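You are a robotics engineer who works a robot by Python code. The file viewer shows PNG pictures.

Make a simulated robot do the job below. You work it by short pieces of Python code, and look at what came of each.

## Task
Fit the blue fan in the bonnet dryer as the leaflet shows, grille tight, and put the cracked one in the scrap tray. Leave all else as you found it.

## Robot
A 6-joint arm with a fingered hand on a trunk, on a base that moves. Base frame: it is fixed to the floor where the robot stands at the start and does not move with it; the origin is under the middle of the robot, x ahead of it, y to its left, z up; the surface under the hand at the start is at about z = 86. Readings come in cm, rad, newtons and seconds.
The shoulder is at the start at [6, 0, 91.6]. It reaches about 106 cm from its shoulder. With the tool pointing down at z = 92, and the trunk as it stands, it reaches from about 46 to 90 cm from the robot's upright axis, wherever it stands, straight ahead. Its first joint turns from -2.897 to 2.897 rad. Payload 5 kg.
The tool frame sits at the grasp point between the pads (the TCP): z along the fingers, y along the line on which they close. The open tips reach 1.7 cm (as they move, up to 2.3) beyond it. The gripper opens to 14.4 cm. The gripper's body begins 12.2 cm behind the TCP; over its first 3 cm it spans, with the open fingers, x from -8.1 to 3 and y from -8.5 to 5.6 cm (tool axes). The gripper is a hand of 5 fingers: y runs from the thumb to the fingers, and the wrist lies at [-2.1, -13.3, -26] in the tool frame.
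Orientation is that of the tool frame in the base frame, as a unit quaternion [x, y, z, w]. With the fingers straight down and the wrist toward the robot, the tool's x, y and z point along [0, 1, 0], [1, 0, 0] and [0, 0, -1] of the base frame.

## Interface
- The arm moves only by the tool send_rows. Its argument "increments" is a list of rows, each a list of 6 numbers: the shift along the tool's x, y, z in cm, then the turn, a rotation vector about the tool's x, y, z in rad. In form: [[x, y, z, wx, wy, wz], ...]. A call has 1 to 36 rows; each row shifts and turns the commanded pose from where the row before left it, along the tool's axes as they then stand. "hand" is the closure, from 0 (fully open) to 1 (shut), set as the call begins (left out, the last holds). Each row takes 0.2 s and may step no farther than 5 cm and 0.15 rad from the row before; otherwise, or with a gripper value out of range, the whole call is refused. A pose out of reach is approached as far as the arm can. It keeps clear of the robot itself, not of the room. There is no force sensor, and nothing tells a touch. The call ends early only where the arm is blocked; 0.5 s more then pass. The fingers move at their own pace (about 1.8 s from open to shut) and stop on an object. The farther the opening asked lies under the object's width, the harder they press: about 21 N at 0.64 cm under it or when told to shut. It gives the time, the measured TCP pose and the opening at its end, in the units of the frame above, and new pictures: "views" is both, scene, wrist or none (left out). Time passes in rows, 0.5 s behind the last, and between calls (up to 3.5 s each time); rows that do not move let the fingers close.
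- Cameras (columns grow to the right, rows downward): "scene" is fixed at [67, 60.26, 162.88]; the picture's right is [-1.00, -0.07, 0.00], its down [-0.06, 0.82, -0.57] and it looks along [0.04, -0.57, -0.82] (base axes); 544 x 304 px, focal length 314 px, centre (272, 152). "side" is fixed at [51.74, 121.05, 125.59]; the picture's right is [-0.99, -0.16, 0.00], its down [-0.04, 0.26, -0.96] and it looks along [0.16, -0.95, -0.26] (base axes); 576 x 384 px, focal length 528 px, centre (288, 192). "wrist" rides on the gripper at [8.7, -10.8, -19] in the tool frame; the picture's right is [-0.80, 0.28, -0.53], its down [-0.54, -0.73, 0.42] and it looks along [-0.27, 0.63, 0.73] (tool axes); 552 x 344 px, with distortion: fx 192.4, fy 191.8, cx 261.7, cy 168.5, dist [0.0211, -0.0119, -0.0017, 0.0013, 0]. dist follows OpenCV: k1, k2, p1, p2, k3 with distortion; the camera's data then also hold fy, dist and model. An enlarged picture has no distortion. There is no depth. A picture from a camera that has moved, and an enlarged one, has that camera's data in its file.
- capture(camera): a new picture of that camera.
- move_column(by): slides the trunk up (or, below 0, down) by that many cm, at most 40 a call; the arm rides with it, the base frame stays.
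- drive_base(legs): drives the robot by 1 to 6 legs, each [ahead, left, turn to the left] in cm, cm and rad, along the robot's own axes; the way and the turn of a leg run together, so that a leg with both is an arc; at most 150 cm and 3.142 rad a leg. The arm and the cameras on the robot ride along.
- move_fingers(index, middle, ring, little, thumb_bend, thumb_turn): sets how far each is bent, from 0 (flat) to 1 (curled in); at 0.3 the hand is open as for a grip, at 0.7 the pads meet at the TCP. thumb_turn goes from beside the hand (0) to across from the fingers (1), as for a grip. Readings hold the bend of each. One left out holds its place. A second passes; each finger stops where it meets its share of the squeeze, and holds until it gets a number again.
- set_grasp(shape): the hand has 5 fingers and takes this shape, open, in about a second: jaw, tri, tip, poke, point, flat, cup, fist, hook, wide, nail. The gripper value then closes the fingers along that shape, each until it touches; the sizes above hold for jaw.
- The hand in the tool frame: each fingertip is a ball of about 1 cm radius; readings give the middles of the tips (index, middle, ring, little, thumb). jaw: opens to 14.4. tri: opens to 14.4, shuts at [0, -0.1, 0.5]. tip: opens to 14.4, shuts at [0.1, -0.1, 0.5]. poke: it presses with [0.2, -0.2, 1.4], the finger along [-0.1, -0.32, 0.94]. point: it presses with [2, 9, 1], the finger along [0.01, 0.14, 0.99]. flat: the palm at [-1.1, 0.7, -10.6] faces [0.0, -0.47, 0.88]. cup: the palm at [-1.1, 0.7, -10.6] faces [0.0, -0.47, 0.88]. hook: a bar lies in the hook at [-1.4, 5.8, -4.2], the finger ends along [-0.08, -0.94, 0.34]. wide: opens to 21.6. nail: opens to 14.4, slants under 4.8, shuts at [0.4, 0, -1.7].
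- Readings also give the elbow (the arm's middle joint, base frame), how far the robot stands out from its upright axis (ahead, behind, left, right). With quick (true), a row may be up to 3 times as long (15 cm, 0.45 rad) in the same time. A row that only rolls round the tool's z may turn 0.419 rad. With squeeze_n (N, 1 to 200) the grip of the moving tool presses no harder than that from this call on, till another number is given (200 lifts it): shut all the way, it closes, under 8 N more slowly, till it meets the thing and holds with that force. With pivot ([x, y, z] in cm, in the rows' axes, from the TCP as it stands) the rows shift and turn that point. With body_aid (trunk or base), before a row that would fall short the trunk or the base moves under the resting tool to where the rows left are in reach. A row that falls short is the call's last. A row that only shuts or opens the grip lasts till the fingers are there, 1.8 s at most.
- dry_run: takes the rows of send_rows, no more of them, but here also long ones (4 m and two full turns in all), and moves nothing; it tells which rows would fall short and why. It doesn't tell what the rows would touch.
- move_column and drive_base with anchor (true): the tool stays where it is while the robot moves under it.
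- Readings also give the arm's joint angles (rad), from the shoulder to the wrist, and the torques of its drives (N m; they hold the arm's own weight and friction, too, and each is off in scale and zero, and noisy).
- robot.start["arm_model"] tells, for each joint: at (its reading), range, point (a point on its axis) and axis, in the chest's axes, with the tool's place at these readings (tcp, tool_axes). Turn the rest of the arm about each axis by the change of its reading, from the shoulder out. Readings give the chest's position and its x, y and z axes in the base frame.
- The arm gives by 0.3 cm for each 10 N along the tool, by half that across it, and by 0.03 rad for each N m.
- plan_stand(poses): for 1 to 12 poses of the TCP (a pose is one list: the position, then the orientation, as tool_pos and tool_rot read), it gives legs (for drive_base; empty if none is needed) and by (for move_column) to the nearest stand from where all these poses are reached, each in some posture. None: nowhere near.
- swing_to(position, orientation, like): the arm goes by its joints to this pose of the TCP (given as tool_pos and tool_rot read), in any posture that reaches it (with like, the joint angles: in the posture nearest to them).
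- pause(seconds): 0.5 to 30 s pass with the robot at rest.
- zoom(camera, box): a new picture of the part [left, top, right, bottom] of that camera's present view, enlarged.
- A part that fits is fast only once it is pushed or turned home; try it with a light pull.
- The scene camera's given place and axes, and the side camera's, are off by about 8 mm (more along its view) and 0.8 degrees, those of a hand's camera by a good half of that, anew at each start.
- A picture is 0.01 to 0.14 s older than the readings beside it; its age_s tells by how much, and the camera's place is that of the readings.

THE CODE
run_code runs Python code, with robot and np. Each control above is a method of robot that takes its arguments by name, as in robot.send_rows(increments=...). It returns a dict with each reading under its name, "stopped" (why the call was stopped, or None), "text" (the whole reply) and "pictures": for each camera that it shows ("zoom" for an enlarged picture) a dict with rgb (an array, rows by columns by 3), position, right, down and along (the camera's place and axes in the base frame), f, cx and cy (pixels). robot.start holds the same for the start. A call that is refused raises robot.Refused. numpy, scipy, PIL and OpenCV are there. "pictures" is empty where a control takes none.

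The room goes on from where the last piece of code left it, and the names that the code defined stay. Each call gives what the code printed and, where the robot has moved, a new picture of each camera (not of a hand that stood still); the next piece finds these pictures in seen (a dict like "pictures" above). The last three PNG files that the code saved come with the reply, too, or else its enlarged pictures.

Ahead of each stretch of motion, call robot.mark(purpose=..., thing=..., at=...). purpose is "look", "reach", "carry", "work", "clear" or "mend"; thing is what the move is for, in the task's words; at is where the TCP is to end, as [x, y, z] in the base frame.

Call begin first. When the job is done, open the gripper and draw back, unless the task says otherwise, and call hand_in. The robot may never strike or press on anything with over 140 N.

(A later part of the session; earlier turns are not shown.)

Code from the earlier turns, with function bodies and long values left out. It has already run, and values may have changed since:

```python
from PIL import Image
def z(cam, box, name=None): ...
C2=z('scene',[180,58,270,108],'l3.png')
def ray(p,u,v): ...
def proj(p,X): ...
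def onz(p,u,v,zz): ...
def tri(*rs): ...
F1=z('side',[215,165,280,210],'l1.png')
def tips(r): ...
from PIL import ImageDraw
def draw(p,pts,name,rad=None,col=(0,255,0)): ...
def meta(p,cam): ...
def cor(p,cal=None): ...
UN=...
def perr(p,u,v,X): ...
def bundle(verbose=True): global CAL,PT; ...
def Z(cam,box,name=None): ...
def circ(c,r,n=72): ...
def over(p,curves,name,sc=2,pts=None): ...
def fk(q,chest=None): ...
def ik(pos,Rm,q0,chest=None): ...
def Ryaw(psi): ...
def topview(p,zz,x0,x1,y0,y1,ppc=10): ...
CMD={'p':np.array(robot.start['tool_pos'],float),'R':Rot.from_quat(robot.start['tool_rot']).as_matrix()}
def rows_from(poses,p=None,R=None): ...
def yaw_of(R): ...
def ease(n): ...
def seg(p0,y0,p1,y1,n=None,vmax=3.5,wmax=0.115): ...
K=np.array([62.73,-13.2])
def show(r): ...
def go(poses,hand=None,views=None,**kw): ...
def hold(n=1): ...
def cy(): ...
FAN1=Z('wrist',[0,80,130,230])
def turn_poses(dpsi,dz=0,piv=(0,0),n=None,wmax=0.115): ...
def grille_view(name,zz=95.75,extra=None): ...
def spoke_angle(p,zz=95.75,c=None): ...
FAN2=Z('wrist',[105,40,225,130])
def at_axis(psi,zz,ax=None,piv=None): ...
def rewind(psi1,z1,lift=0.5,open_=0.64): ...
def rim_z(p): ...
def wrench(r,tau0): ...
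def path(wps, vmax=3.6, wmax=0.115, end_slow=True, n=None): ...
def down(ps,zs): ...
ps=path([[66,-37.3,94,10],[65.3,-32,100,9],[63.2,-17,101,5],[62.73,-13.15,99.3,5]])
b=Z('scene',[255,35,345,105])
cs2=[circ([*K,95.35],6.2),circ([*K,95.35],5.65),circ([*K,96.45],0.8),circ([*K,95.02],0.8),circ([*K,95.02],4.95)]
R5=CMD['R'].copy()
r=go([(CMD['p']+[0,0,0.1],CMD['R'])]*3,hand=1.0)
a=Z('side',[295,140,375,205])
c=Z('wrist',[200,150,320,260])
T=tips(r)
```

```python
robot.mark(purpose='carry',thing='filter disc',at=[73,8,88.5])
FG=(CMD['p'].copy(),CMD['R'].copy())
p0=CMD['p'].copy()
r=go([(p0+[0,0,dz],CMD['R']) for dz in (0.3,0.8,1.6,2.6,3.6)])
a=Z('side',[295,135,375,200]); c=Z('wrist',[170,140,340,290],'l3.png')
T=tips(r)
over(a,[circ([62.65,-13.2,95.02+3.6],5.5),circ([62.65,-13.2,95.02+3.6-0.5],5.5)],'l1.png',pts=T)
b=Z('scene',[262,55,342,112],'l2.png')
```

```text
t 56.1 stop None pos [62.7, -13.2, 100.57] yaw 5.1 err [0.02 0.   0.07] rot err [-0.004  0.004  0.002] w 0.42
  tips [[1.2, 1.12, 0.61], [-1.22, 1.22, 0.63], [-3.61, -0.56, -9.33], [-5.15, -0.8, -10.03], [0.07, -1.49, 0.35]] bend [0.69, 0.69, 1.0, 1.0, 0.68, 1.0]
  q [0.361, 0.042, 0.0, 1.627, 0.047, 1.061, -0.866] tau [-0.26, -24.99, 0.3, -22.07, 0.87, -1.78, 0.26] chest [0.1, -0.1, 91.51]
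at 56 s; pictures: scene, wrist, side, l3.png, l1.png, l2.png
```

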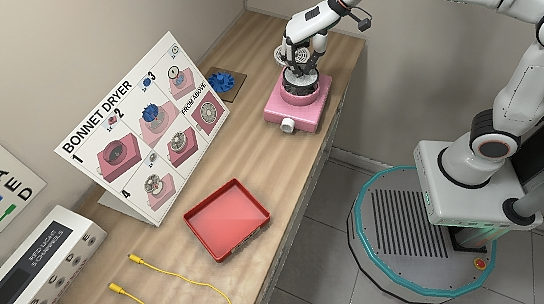

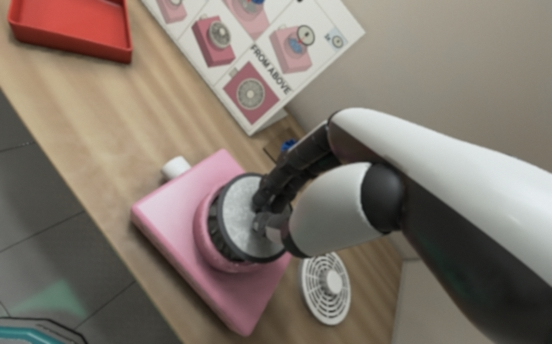

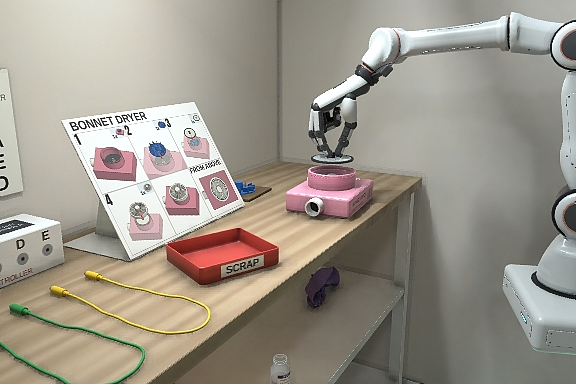

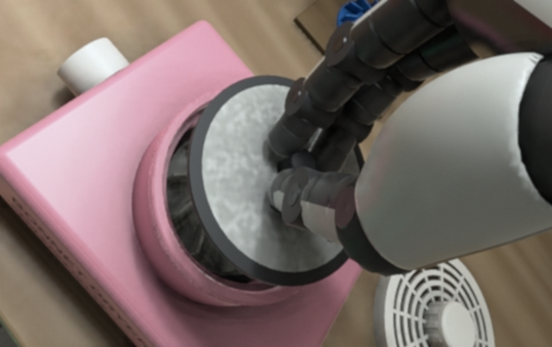

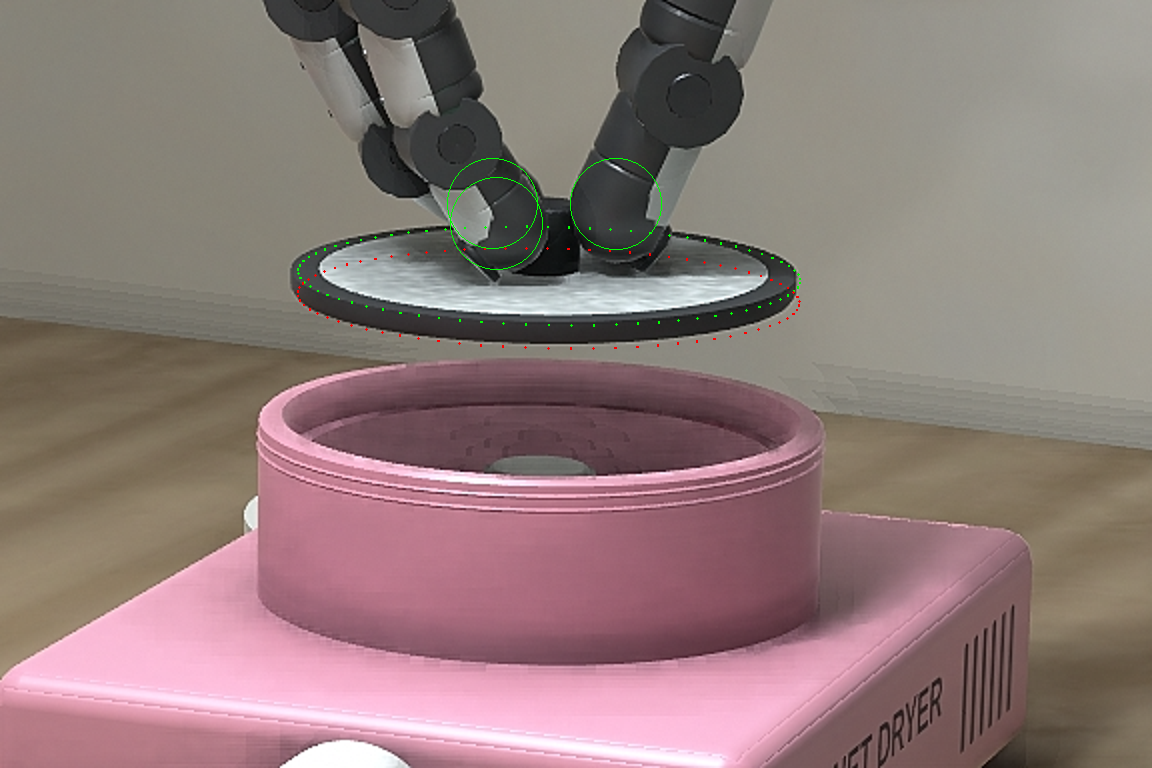

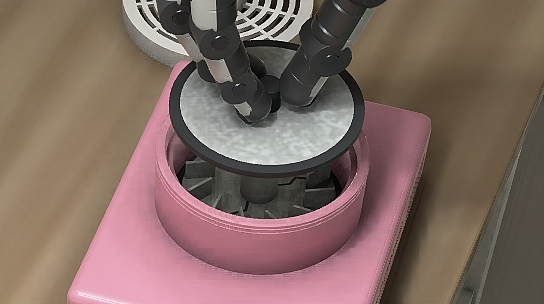

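```python
FP=np.array([73,8.0])
ps=down(path([[67,-4,100.3,5],[72.3,6.5,96,5],[*FP,90.6,5]]),[89.3,88.6,88.3])
r=go(ps)
a=Z('side',[245,195,345,250]); over(a,[circ([*FP,86.0],5.55),circ([*FP,86.4],5.55)],'l1.png',pts=tips(r))
Cc=Z('scene',[265,62,335,108],'l2.png'); Sc=Z('side',[300,155,365,195],'l3.png')
```

```text
t 59.1 stop None pos [73.19, 8.02, 88.3] yaw 5.1 err [0.19 0.02 0.  ] rot err [-0.003 -0.     0.002] w 0.59
  tips [[1.11, 1.05, 0.6], [-1.26, 1.17, 0.46], [-3.61, -0.56, -9.33], [-5.15, -0.8, -10.03], [0.03, -1.5, 0.39]] bend [0.7, 0.7, 1.0, 1.0, 0.67, 1.0]
  q [-0.087, 0.291, 0.0, 1.616, -0.178, 0.681, -0.175] tau [0.29, -32.09, 0.3, -21.46, 0.22, -3.14, 0.24] chest [0.13, -0.05, 91.51]
at 59 s; pictures: scene, wrist, side, l1.png, l2.png, l3.png
```

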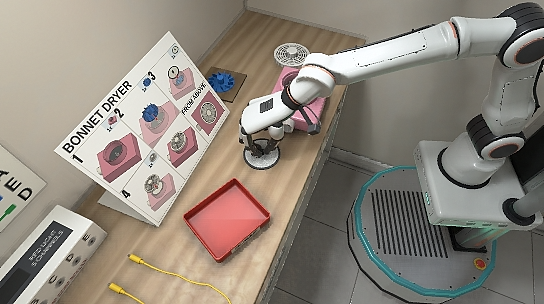

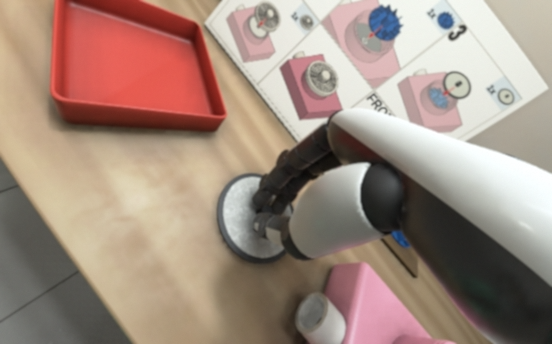

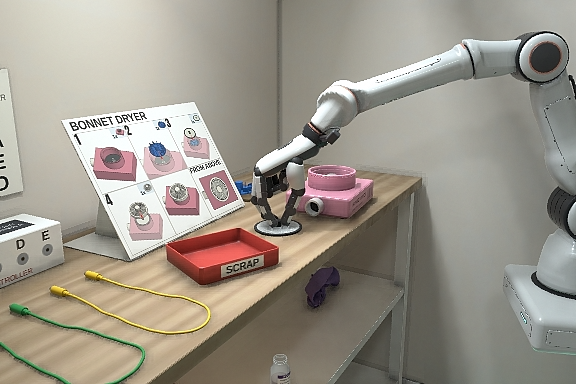

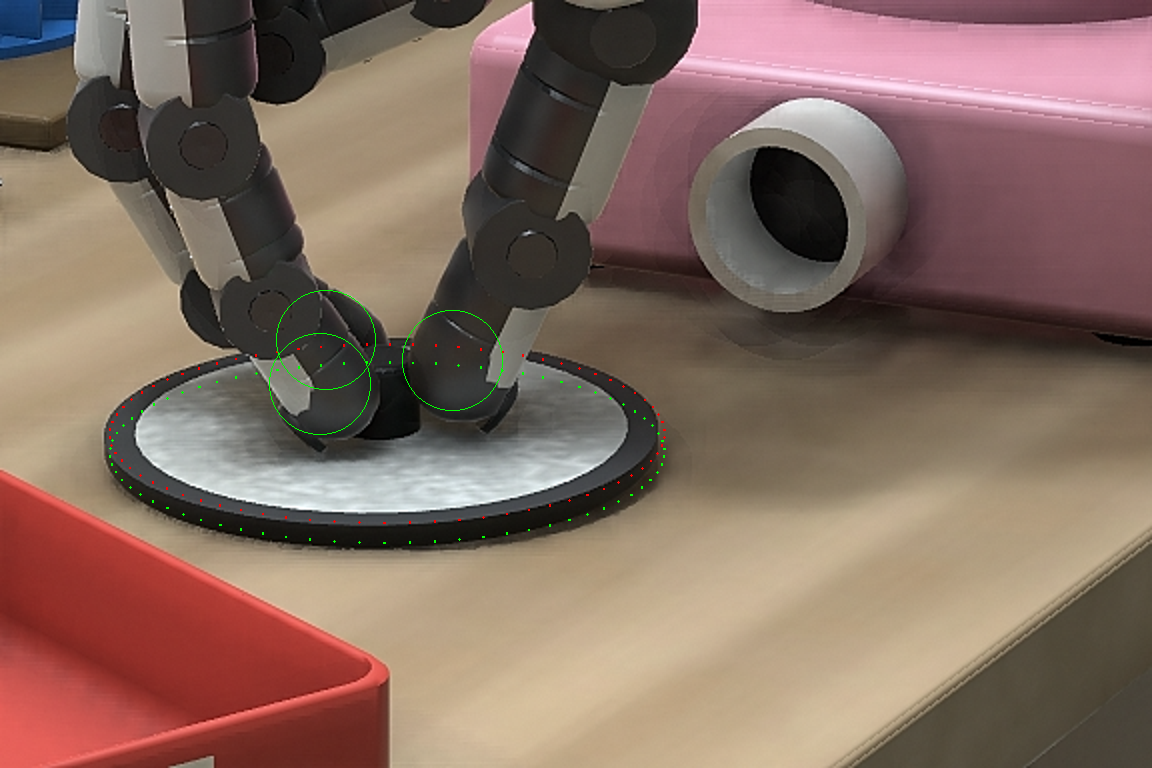

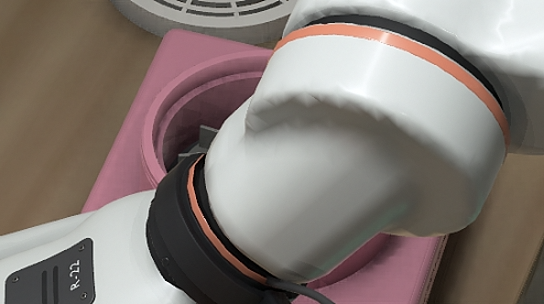

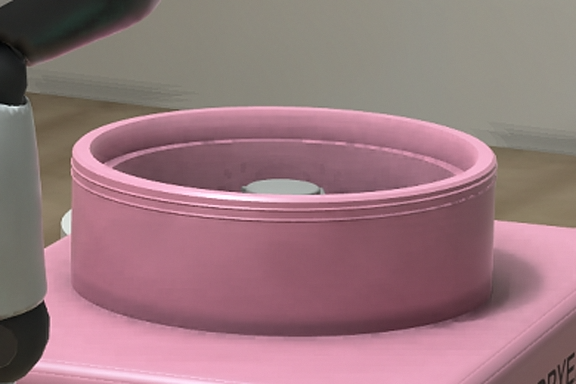

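```python
robot.mark(purpose='clear',thing='filter disc',at=[73,8,93])
r=go([(CMD['p']+[0,0,0.05],CMD['R']),(CMD['p']+[0,0,0.1],CMD['R'])],hand=0.74)
robot.mark(purpose='reach',thing='cracked fan',at=[62.7,-13.2,94.1])
r=go(path([[73,7.8,92.5,5],[69.5,0,99.5,5],[63.5,-11.5,101,5],[62.68,-13.2,100,5]]))
T=tips(r)
Cc=Z('scene',[265,62,335,108],'l1.png'); Wc=Z('wrist',[195,165,305,275],'l2.png'); Sc=Z('side',[300,150,365,195])
over(Sc,[circ([*K,94.2],1.1),circ([*K,94.62],5.3)],'l3.png',pts=T)
```

```text
t 61.0 stop None pos [73.08, 8.13, 88.44] yaw 5.1 err [0.08 0.13 0.04] rot err [-0.003 -0.     0.002] w 3.82
  tips [[1.18, 2.88, 0.66], [-1.29, 3.02, 0.57], [-3.48, -0.98, -7.92], [-5.27, -1.13, -8.79], [-0.1, -2.9, 0.38]] bend [0.59, 0.59, 0.95, 0.96, 0.59, 1.0]
  q [-0.089, 0.291, 0.0, 1.614, -0.18, 0.682, -0.175] tau [0.0, -32.14, 0.34, -21.35, 0.16, -3.03, 0.28] chest [0.13, -0.05, 91.52]
t 63.7 stop None pos [62.62, -13.37, 100.22] yaw 5.1 err [-0.06 -0.17  0.22] rot err [-0.001 -0.004  0.002] w 3.77
  tips [[1.18, 2.88, 0.66], [-1.18, 2.84, 0.65], [-3.49, -0.98, -7.85], [-5.16, -1.23, -8.81], [-0.1, -2.9, 0.38]] bend [0.59, 0.59, 0.95, 0.96, 0.59, 1.0]
  q [0.367, 0.037, 0.0, 1.644, 0.068, 1.044, -0.876] tau [-0.42, -25.22, 0.37, -21.84, 0.89, -1.78, 0.29] chest [0.09, -0.1, 91.52]
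at 64 s; pictures: scene, wrist, side, l1.png, l2.png, l3.png
```

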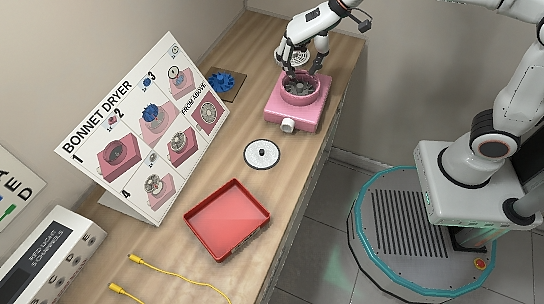

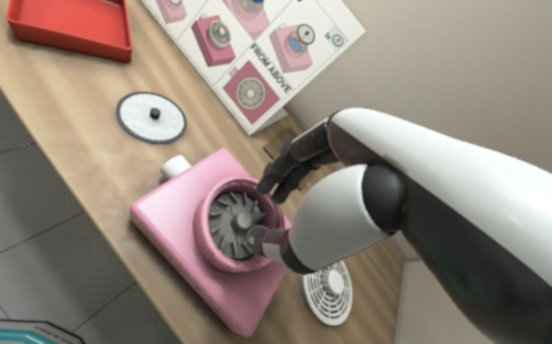

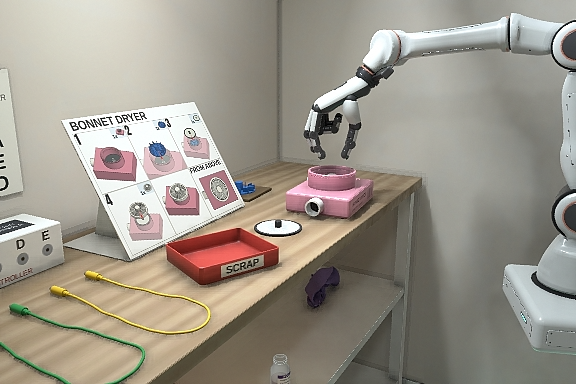

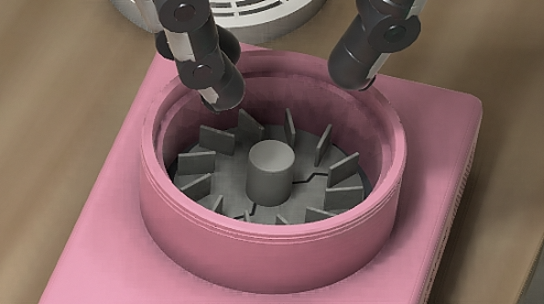

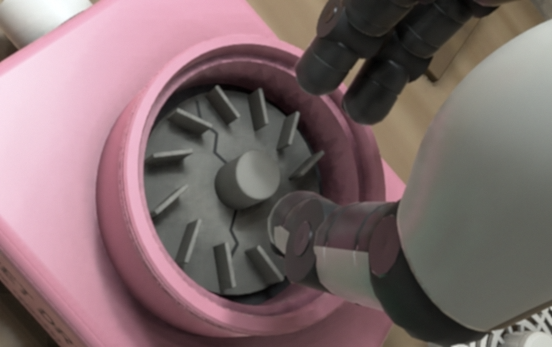

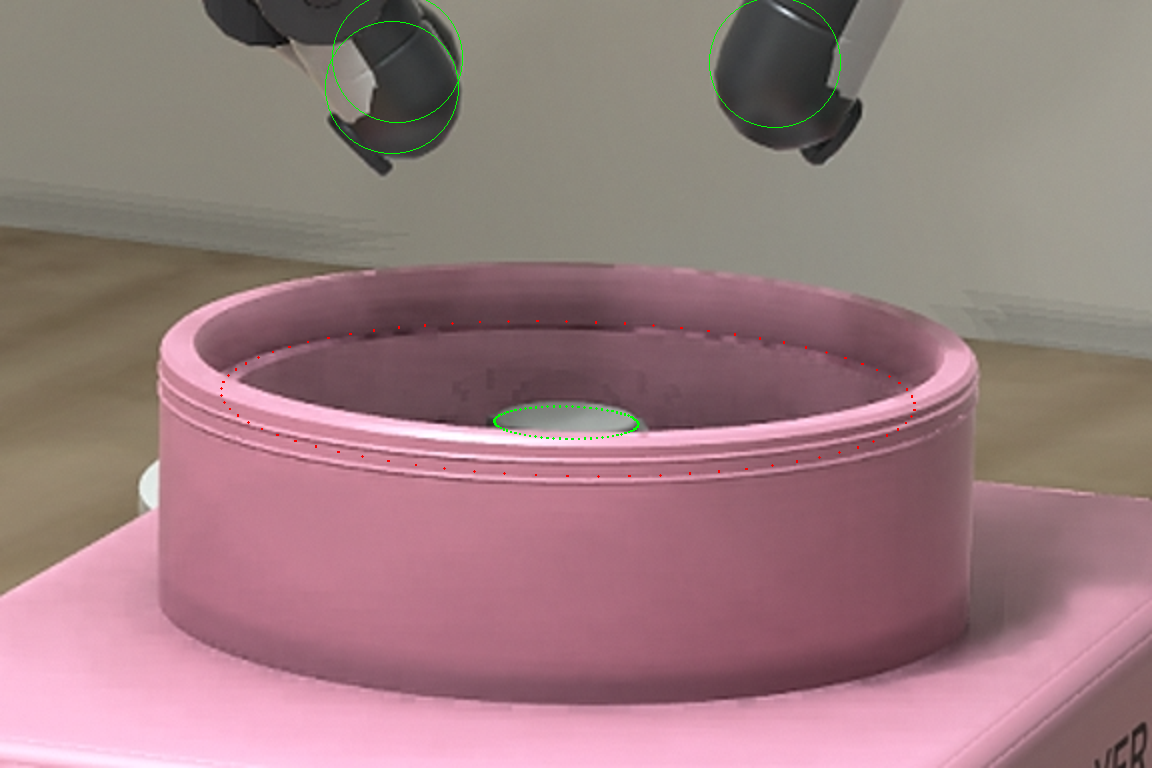

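```python
OLD={'Cc':Cc,'Wc':Wc,'Sc':Sc}
print(tri(ray(cor(Cc),271,156),ray(cor(Wc),257.5,175)))
def tv_img(p,c,zz,half=6,ppc=45,rings=(1.1,3.0,4.65)):
    tv=topview(p,zz,c[0]-half,c[0]+half,c[1]-half,c[1]+half,ppc)[:2*half*ppc,:2*half*ppc]
    tv=np.clip((tv/255.)**0.7*255,0,255).astype(np.uint8)
    im=Image.fromarray(tv); d=ImageDraw.Draw(im); m=half*ppc
    for rr in rings:
        for a in np.radians(np.arange(0,360,5)): d.point([m+rr*ppc*np.cos(a),m+rr*ppc*np.sin(a)],fill=(0,255,0))
    return np.array(im)
Image.fromarray(np.hstack([tv_img(Cc,K,93.05),tv_img(Wc,K,93.05)])).save('l1.png')
Image.fromarray(np.hstack([tv_img(Cc,K,91.85),tv_img(Wc,K,91.85)])).save('l2.png')
# blue fan from the views taken on the way
Image.fromarray(np.hstack([FAN1['rgb'],FAN2['rgb']])).save('l3.png')
```

```text
(array([ 62.803, -13.31 ,  94.16 ]), [0.08, 0.08])
at 64 s; pictures: l1.png, l2.png, l3.png
```

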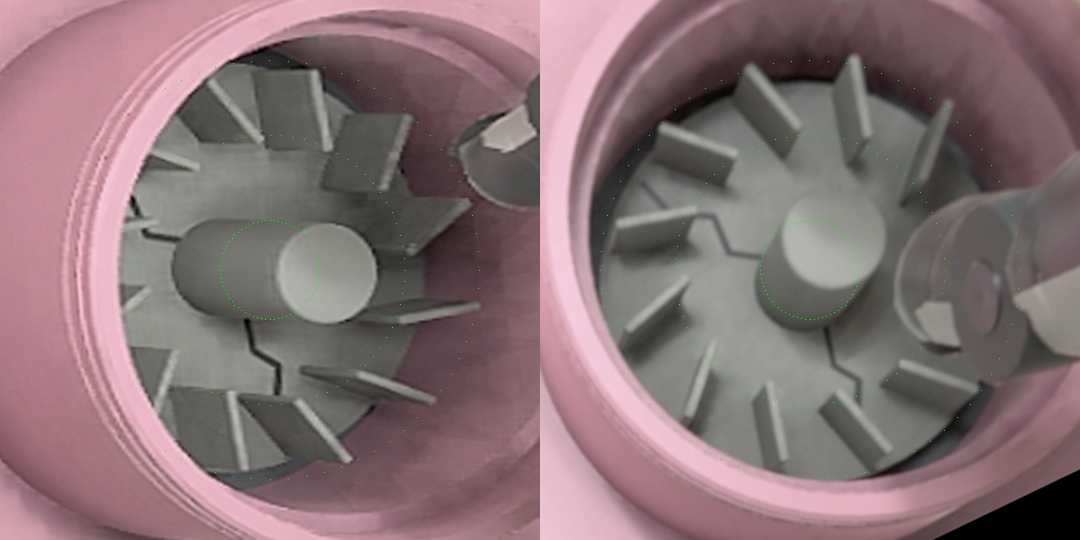

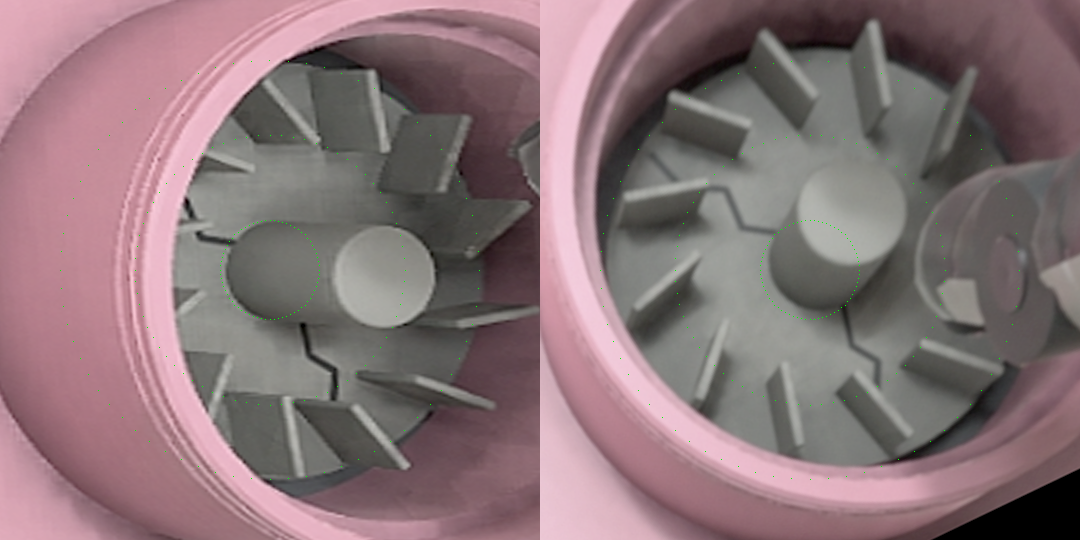

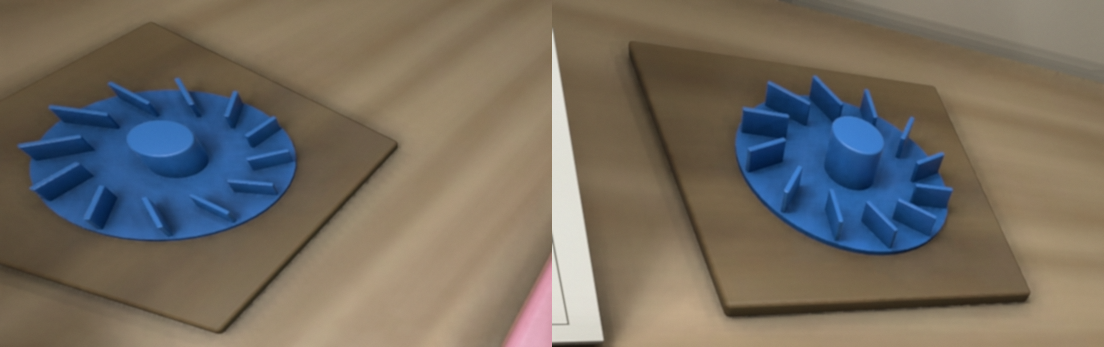

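```python
r=go([(np.array([62.72,-13.2,zz]),R5) for zz in (99,97.5,96.2,95.3,94.8,94.5,94.4)],hand=0.835)
T=tips(r); print(T)
a=Z('side',[300,145,370,195]); over(a,[circ([*K,94.22],1.1)],'l1.png',pts=T)
b=Z('scene',[265,62,335,108],'l2.png'); c=Z('wrist',[205,165,315,275],'l3.png')
```

```text
t 65.6 stop None pos [62.66, -13.19, 94.79] yaw 5.1 err [-0.06  0.01  0.39] rot err [-0.003 -0.003  0.002] w 2.39
  tips [[1.22, 2.06, 0.47], [-1.21, 2.11, 0.51], [-3.48, -0.99, -7.81], [-5.07, -1.15, -8.78], [-0.01, -2.04, 0.39]] bend [0.64, 0.64, 0.95, 0.96, 0.63, 1.0]
  q [0.363, 0.051, 0.0, 1.761, 0.152, 0.894, -0.89] tau [0.32, -22.66, 0.25, -18.03, 0.62, -1.62, 0.15] chest [0.08, -0.09, 91.52]
[[ 64.605 -11.793  94.322]
 [ 64.871 -14.209  94.289]
 [ 61.961 -16.723 102.608]
 [ 61.94  -18.319 103.582]
 [ 60.63  -13.383  94.395]]
at 66 s; pictures: scene, wrist, side, l1.png, l2.png, l3.png
```

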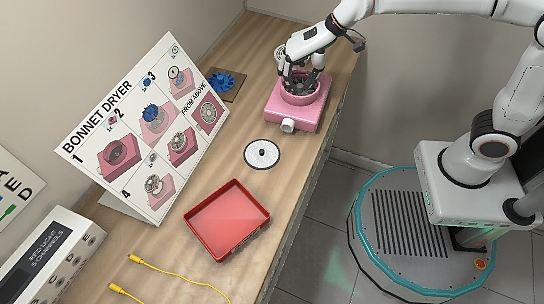

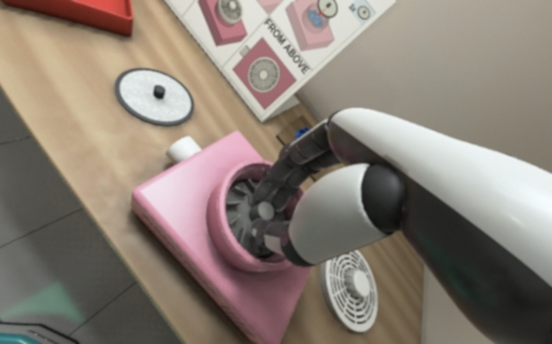

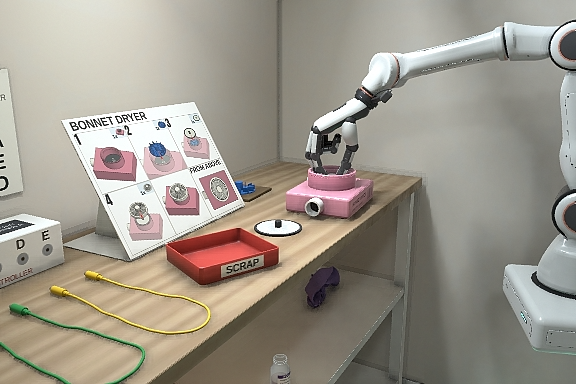

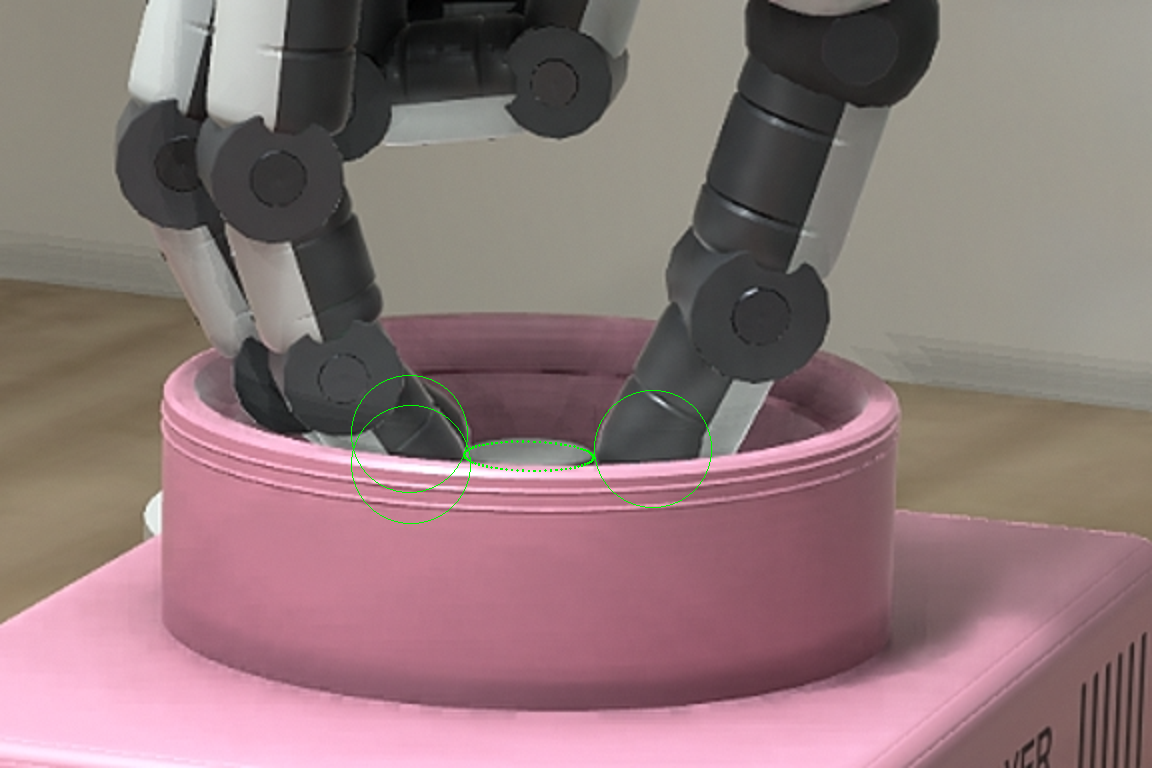

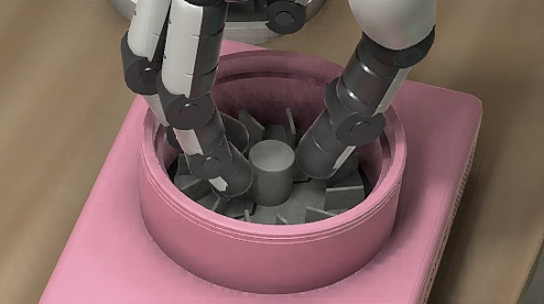

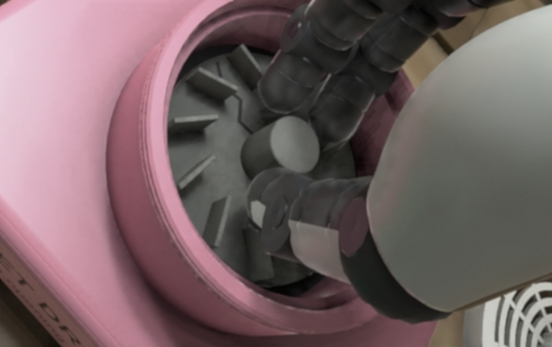

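```python
r=go(hold(3),hand=1.0,squeeze_n=14)
T=tips(r); print(T)
a=Z('side',[300,145,370,195]); over(a,[circ([*K,94.22],1.1)],'l1.png',pts=T)
b=Z('scene',[275,68,325,100],'l2.png'); c=Z('wrist',[220,175,305,255],'l3.png')
```

```text
t 66.7 stop None pos [62.53, -13.3, 94.53] yaw 4.9 err [-0.19 -0.1   0.13] rot err [-0.004 -0.002 -0.001] w 1.39
  tips [[1.2, 1.6, 0.6], [-1.32, 1.58, 0.48], [-3.46, -0.98, -8.45], [-5.09, -1.09, -9.27], [0.02, -1.69, 0.37]] bend [0.66, 0.67, 0.97, 0.99, 0.66, 1.0]
  q [0.363, 0.051, 0.0, 1.765, 0.15, 0.894, -0.89] tau [0.01, -24.76, 0.41, -20.93, 0.93, -2.14, 0.28] chest [0.08, -0.1, 91.51]
[[ 64.022 -11.969  93.927]
 [ 64.219 -14.481  94.058]
 [ 61.838 -16.796 102.994]
 [ 61.868 -18.426 103.82 ]
 [ 60.845 -13.427  94.158]]
at 67 s; pictures: scene, wrist, side, l1.png, l2.png, l3.png
```

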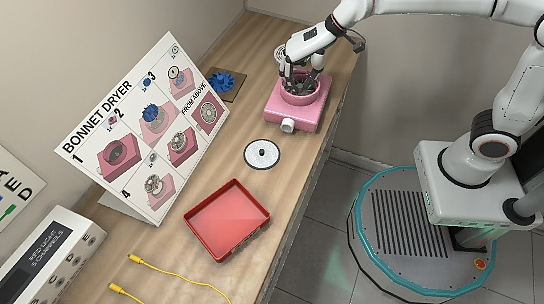

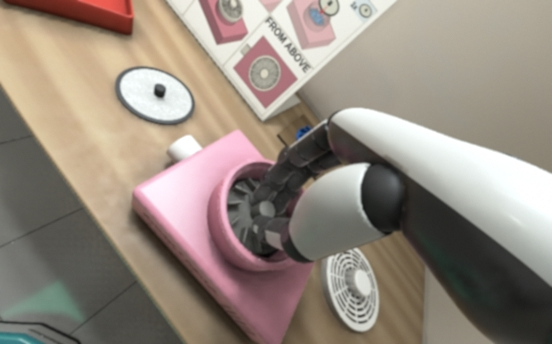

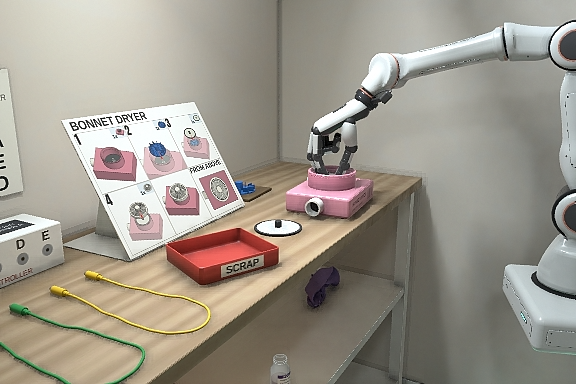

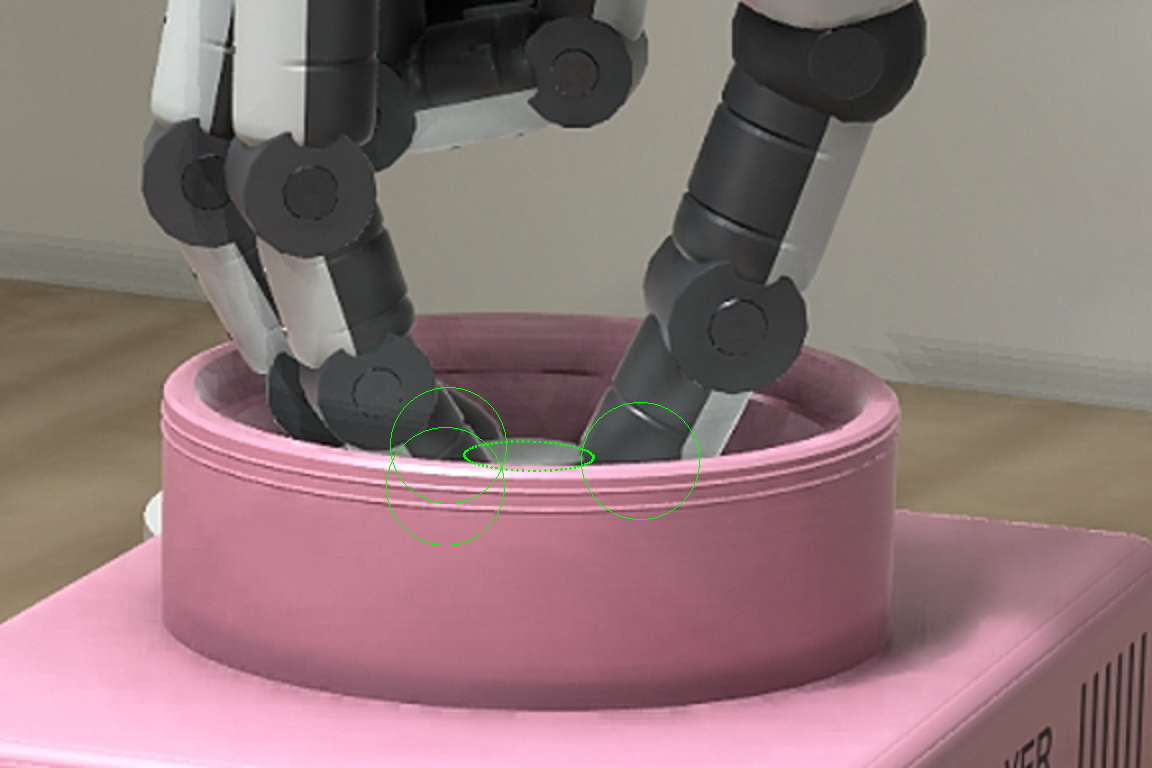

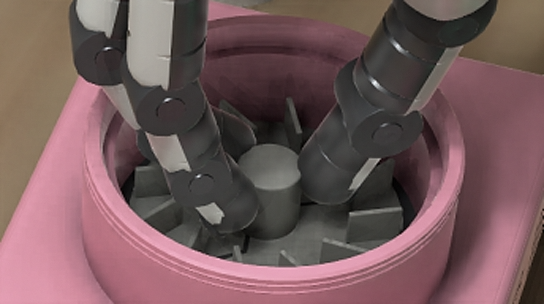

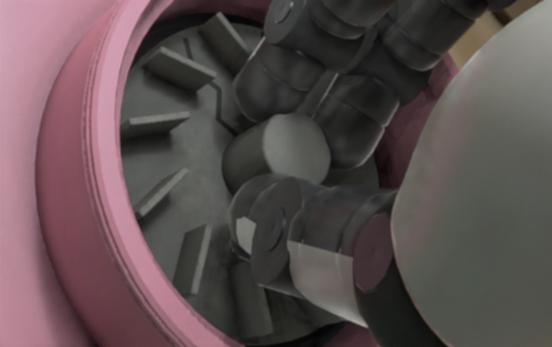

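```python
robot.mark(purpose='work',thing='cracked fan',at=[62.72,-13.2,96])
OG=(CMD['p'].copy(),CMD['R'].copy())
p0=CMD['p'].copy()
r=go(hold(1)+[(p0+[0,0,dz],CMD['R']) for dz in (0.15,0.35,0.6,0.9,1.2,1.6)],hand=1.0,squeeze_n=200)
T=tips(r); print(T)
a=Z('side',[285,140,385,225]); over(a,[circ([*K,95.35],6.2),circ([*K,94.22+1.6],1.1)],'l1.png',pts=T)
b=Z('scene',[275,68,325,100],'l2.png'); c=Z('wrist',[220,175,305,255],'l3.png')
```

```text
t 68.4 stop None pos [62.82, -13.18, 96.06] yaw 4.9 err [0.1  0.02 0.06] rot err [-0.004 -0.002 -0.001] w 1.21
  tips [[1.3, 1.64, 0.59], [-1.28, 1.36, 0.57], [-3.67, -0.56, -9.32], [-5.21, -0.77, -9.99], [0.02, -1.69, 0.37]] bend [0.67, 0.68, 1.0, 1.0, 0.66, 1.0]
  q [0.361, 0.047, 0.0, 1.731, 0.124, 0.93, -0.88] tau [0.0, -24.9, 0.27, -21.62, 0.91, -1.9, 0.23] chest [0.1, -0.1, 91.52]
[[ 64.343 -11.746  95.466]
 [ 64.286 -14.34   95.497]
 [ 62.563 -16.846 105.395]
 [ 62.486 -18.395 106.071]
 [ 61.135 -13.307  95.688]]
at 68 s; pictures: scene, wrist, side, l1.png, l2.png, l3.png
```

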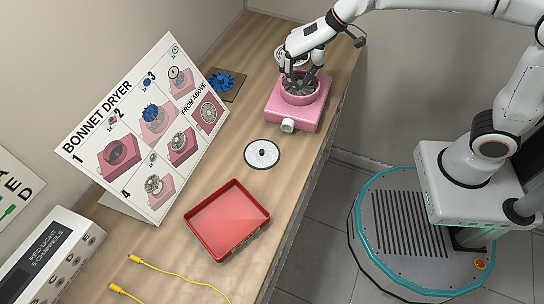

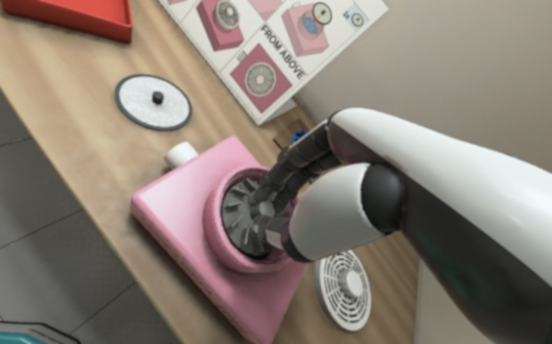

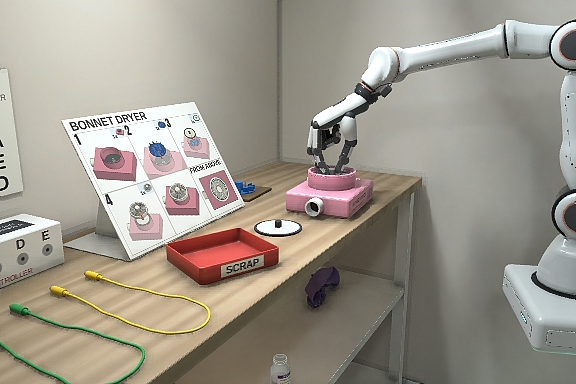

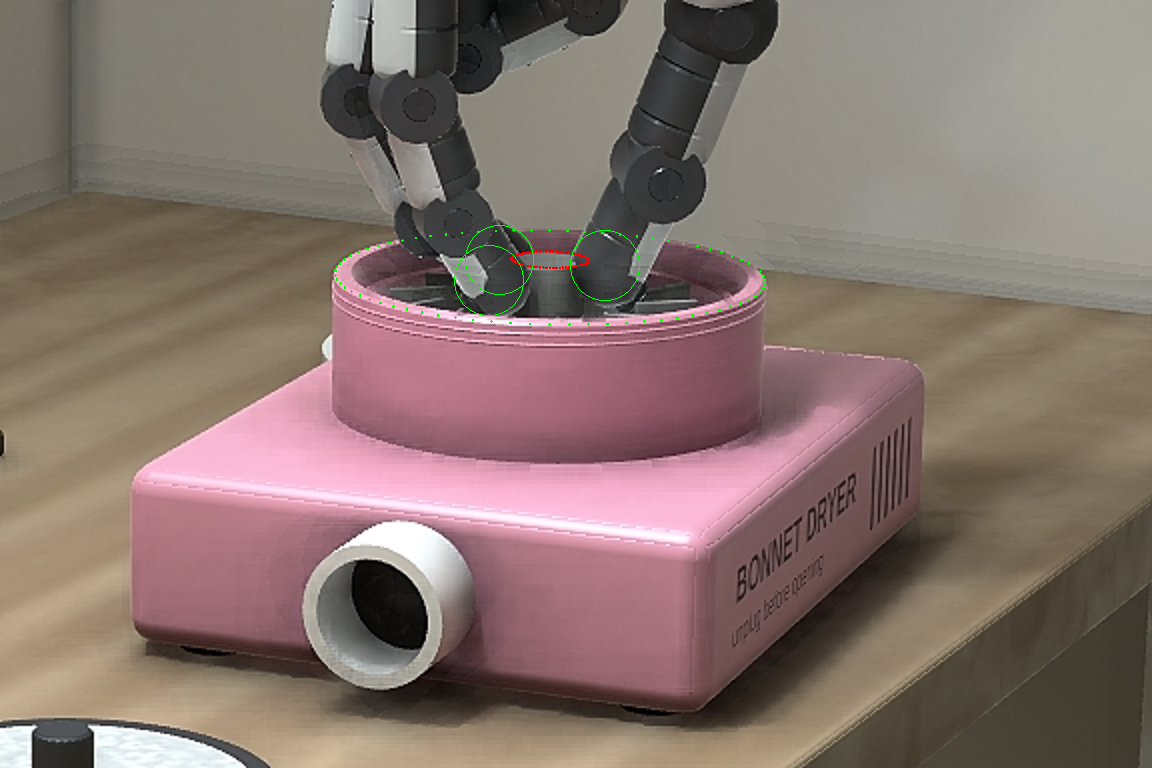

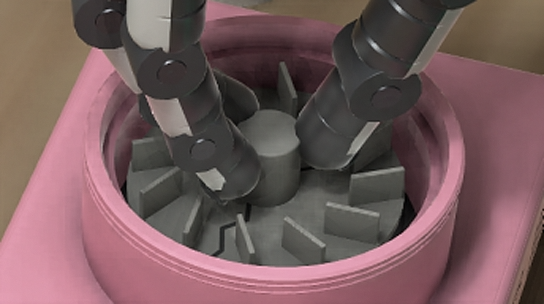

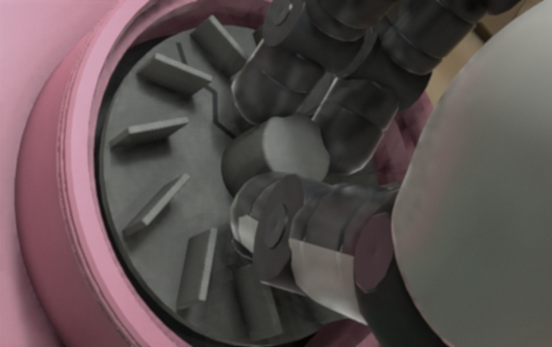

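```python
robot.mark(purpose='carry',thing='cracked fan',at=[79.5,29.3,89.1])
TP=np.array([79.5,29.3])
p0=CMD['p'].copy()
ps=[(p0+[0,0,dz],CMD['R']) for dz in (1.0,2.4,4.0)]
sv=dict(CMD); CMD['p']=ps[-1][0]
ps+=path([[64,-10,101.5,6],[72,10,101,12],[78.8,27.5,97,18],[*TP,92,18]])
CMD.update(sv)
ps=down(ps,[90.6,89.8])
print(len(ps),robot.dry_run(increments=rows_from(ps))['text'][:300])
r=go(ps)
a=Z('side',[165,195,285,290]); over(a,[circ([*TP,89.8-0.2],1.1),circ([*TP,89.8-0.2-2.6],4.65)],'l1.png',pts=tips(r))
Cs=Z('scene',[275,68,325,100],'l2.png'); c=Z('wrist',[170,140,340,290],'l3.png')
```

```text
21 every row is in reach
fingertips at the last pose, as now bent (base frame): [[80.6, 31.1, 89.3], [81.2, 28.5, 89.4], [80.0, 25.7, 99.2], [80.3, 24.1, 99.9], [77.8, 28.8, 89.5]]
t 73.1 stop None pos [79.47, 29.41, 89.81] yaw 18.0 err [-0.03  0.11  0.01] rot err [-0.003  0.002 -0.   ] w 1.2
  tips [[1.24, 1.43, 0.63], [-1.28, 1.36, 0.57], [-3.67, -0.56, -9.32], [-5.21, -0.77, -9.99], [0.02, -1.69, 0.37]] bend [0.67, 0.68, 1.0, 1.0, 0.66, 1.0]
  q [-0.363, 0.646, 0.0, 1.054, -0.286, 0.929, -0.18] tau [0.13, -41.76, 0.35, -21.56, 0.16, -3.04, 0.33] chest [0.23, 0.04, 91.53]
at 73 s; pictures: scene, wrist, side, l1.png, l2.png, l3.png
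```

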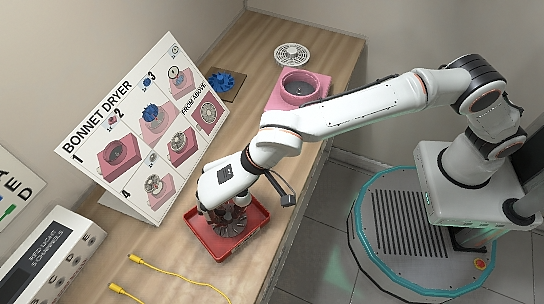

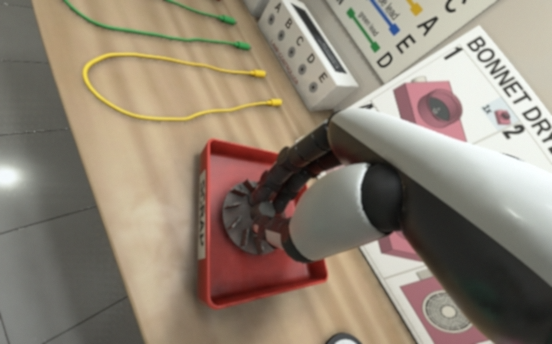

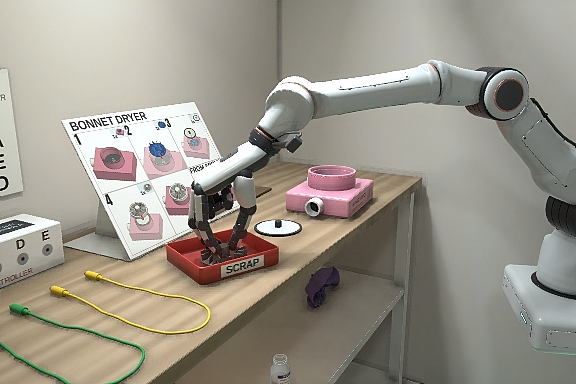

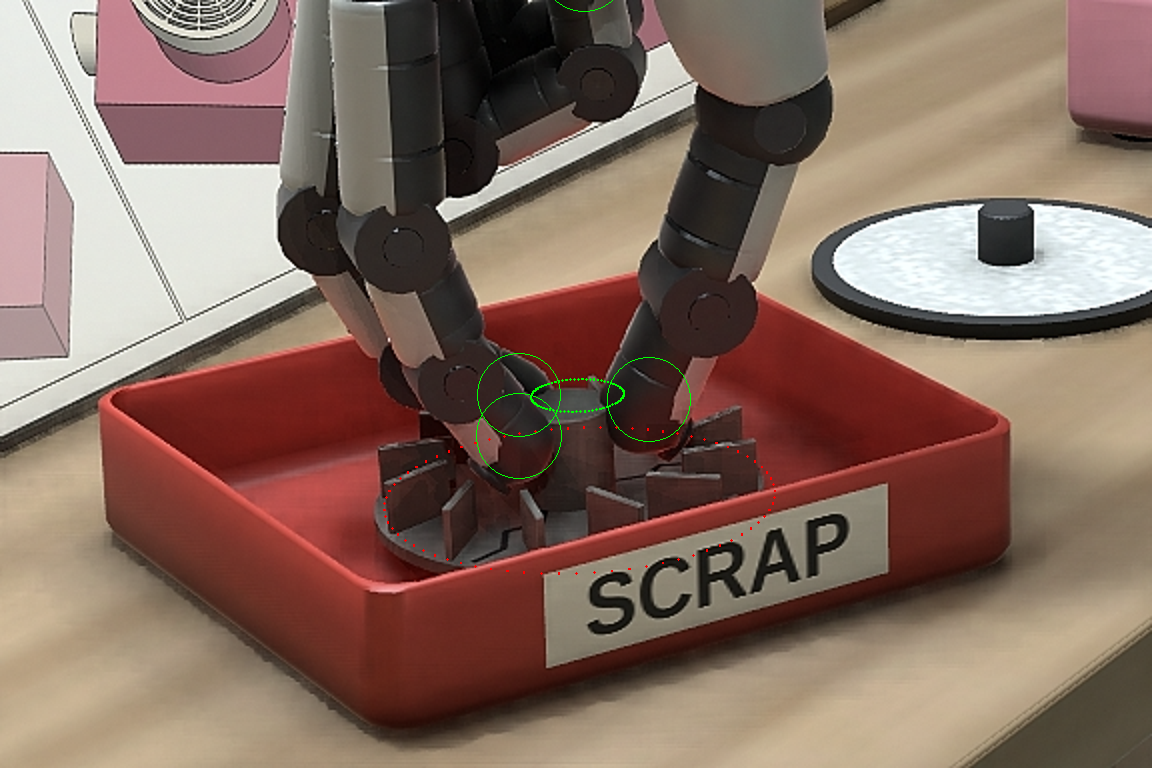

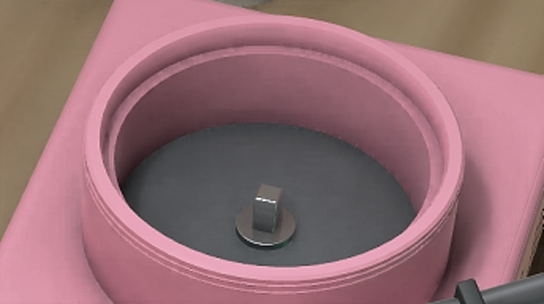

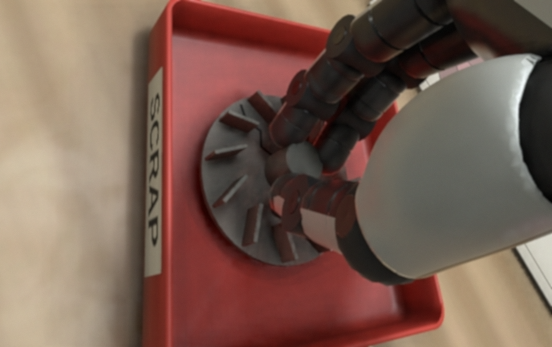

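```python
def rect(p,c,zz,half,ppc):
    n=int(2*half*ppc); return topview(p,zz,c[0]-half,c[0]+half,c[1]-half,c[1]+half,ppc)[:n,:n]
Cs2=Z('scene',[288,82,312,98])
g=lambda a: np.clip((a/255.)**0.7*255,0,255).astype(np.uint8)
Image.fromarray(g(Cs2['rgb'])).resize((1088,608),Image.BICUBIC).save('l1.png')
print('shaft top on axis:',[(zz,proj(cor(Cs),[*K,zz])) for zz in (91.3,91.6,92,92.5,93,93.2)])
Image.fromarray(np.hstack([g(rect(Cs,K,92.9,2,135)),g(rect(Cs,K,91.6,2,135))])).save('l2.png')
UN['hub']=[(F1,215.5,143,.05),(C2,243,117,.05),(FAN1,160,138,.1),(FAN2,856.5-552,134.5,.1)]
UN['matA']+=[(FAN1,398,144,.12),(FAN2,1029-552,294,.15)]
UN['matB']+=[(FAN1,220,331,.12),(FAN2,727-552,305,.15)]
bundle()
B=PT['hub']
Image.fromarray(np.hstack([tv_img(C2,B,B[2]-1.05,ppc=30),tv_img(FAN1,B,B[2]-1.05,ppc=30),tv_img(FAN2,B,B[2]-1.05,ppc=30)])).save('l3.png')
```

```text
shaft top on axis: [(91.3, array([264.443, 230.416])), (91.6, array([265.13 , 223.995])), (92, array([266.051, 215.384])), (92.5, array([267.211, 204.541])), (93, array([268.38 , 193.608])), (93.2, array([268.851, 189.209]))]
{'scene': array([-0.028, -0.381, -0.759, -0.006,  0.005, -0.001]), 'side': array([-0.177,  0.126, -0.523,  0.005, -0.002, -0.001]), 'wrist': array([-0.623,  0.17 ,  1.012,  0.003, -0.008, -0.004])}
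res [-0.  -0.6 -0.8 -0.5  0.4 -0.1 -0.3  0.2 -0.6  0.5 -0.2 -0.1 -1.6  0.4  2.   0.4 -1.1 -0.6 -0.8  0.4  0.4 -0.5 -0.6 -0.2  0.6 -0.7 -0.9  0.6  0.4  1.  -0.6
  0.   0.2  0.3 -0.1  0.4  0.6  0.3  1.1 -0.8 -0.2 -0.3 -0.1  0.3  0.2 -0.2  0.1  0.1  0.1 -0.1 -0.   0.1  0.1 -0.4 -0.5  0.1  1.   0.1 -0.8  0.1  0.2 -0.7
 -0.  -0.4 -0.2  0.5  0.3  0.3 -0.4 -0.4  0.1  0.2 -0.3 -0.5  0.3  0.3 -0.5 -0.1  0.2  0.4 -0.  -0.2  0.4 -0.  -0.4 -0.5 -0.2 -0.2 -0.7  0.4 -0.1 -0.2 -0.1
  0.2 -0.2  0.  -0.1  0.   0.2  0.  -0.5 -1.1 -0.2  0.4 -0.9  0.2]
knob [ 62.803 -13.155  97.589] [0.072 0.102 0.103]
hub [ 89.829 -20.293  89.492] [0.184 0.174 0.201]
matA [ 81.302 -25.174  86.887] [0.155 0.21  0.221]
matB [ 84.751 -11.936  86.69 ] [0.162 0.136 0.194]
lTR [ 99.201 -11.965 112.62 ] [0.234 0.225 0.192]
lBR [84.965 -7.446 86.673] [0.166 0.178 0.203]
lBL [97.696 32.593 86.388] [0.247 0.278 0.275]
t1 [79.779 18.682 89.269] [0.216 0.235 0.253]
t2 [69.323 28.74  89.289] [0.203 0.256 0.242]
t3 [80.515 40.703 89.413] [0.279 0.362 0.447]
t4 [91.044 30.56  89.259] [0.262 0.289 0.289]
at 73 s; pictures: l1.png, l2.png, l3.png
```

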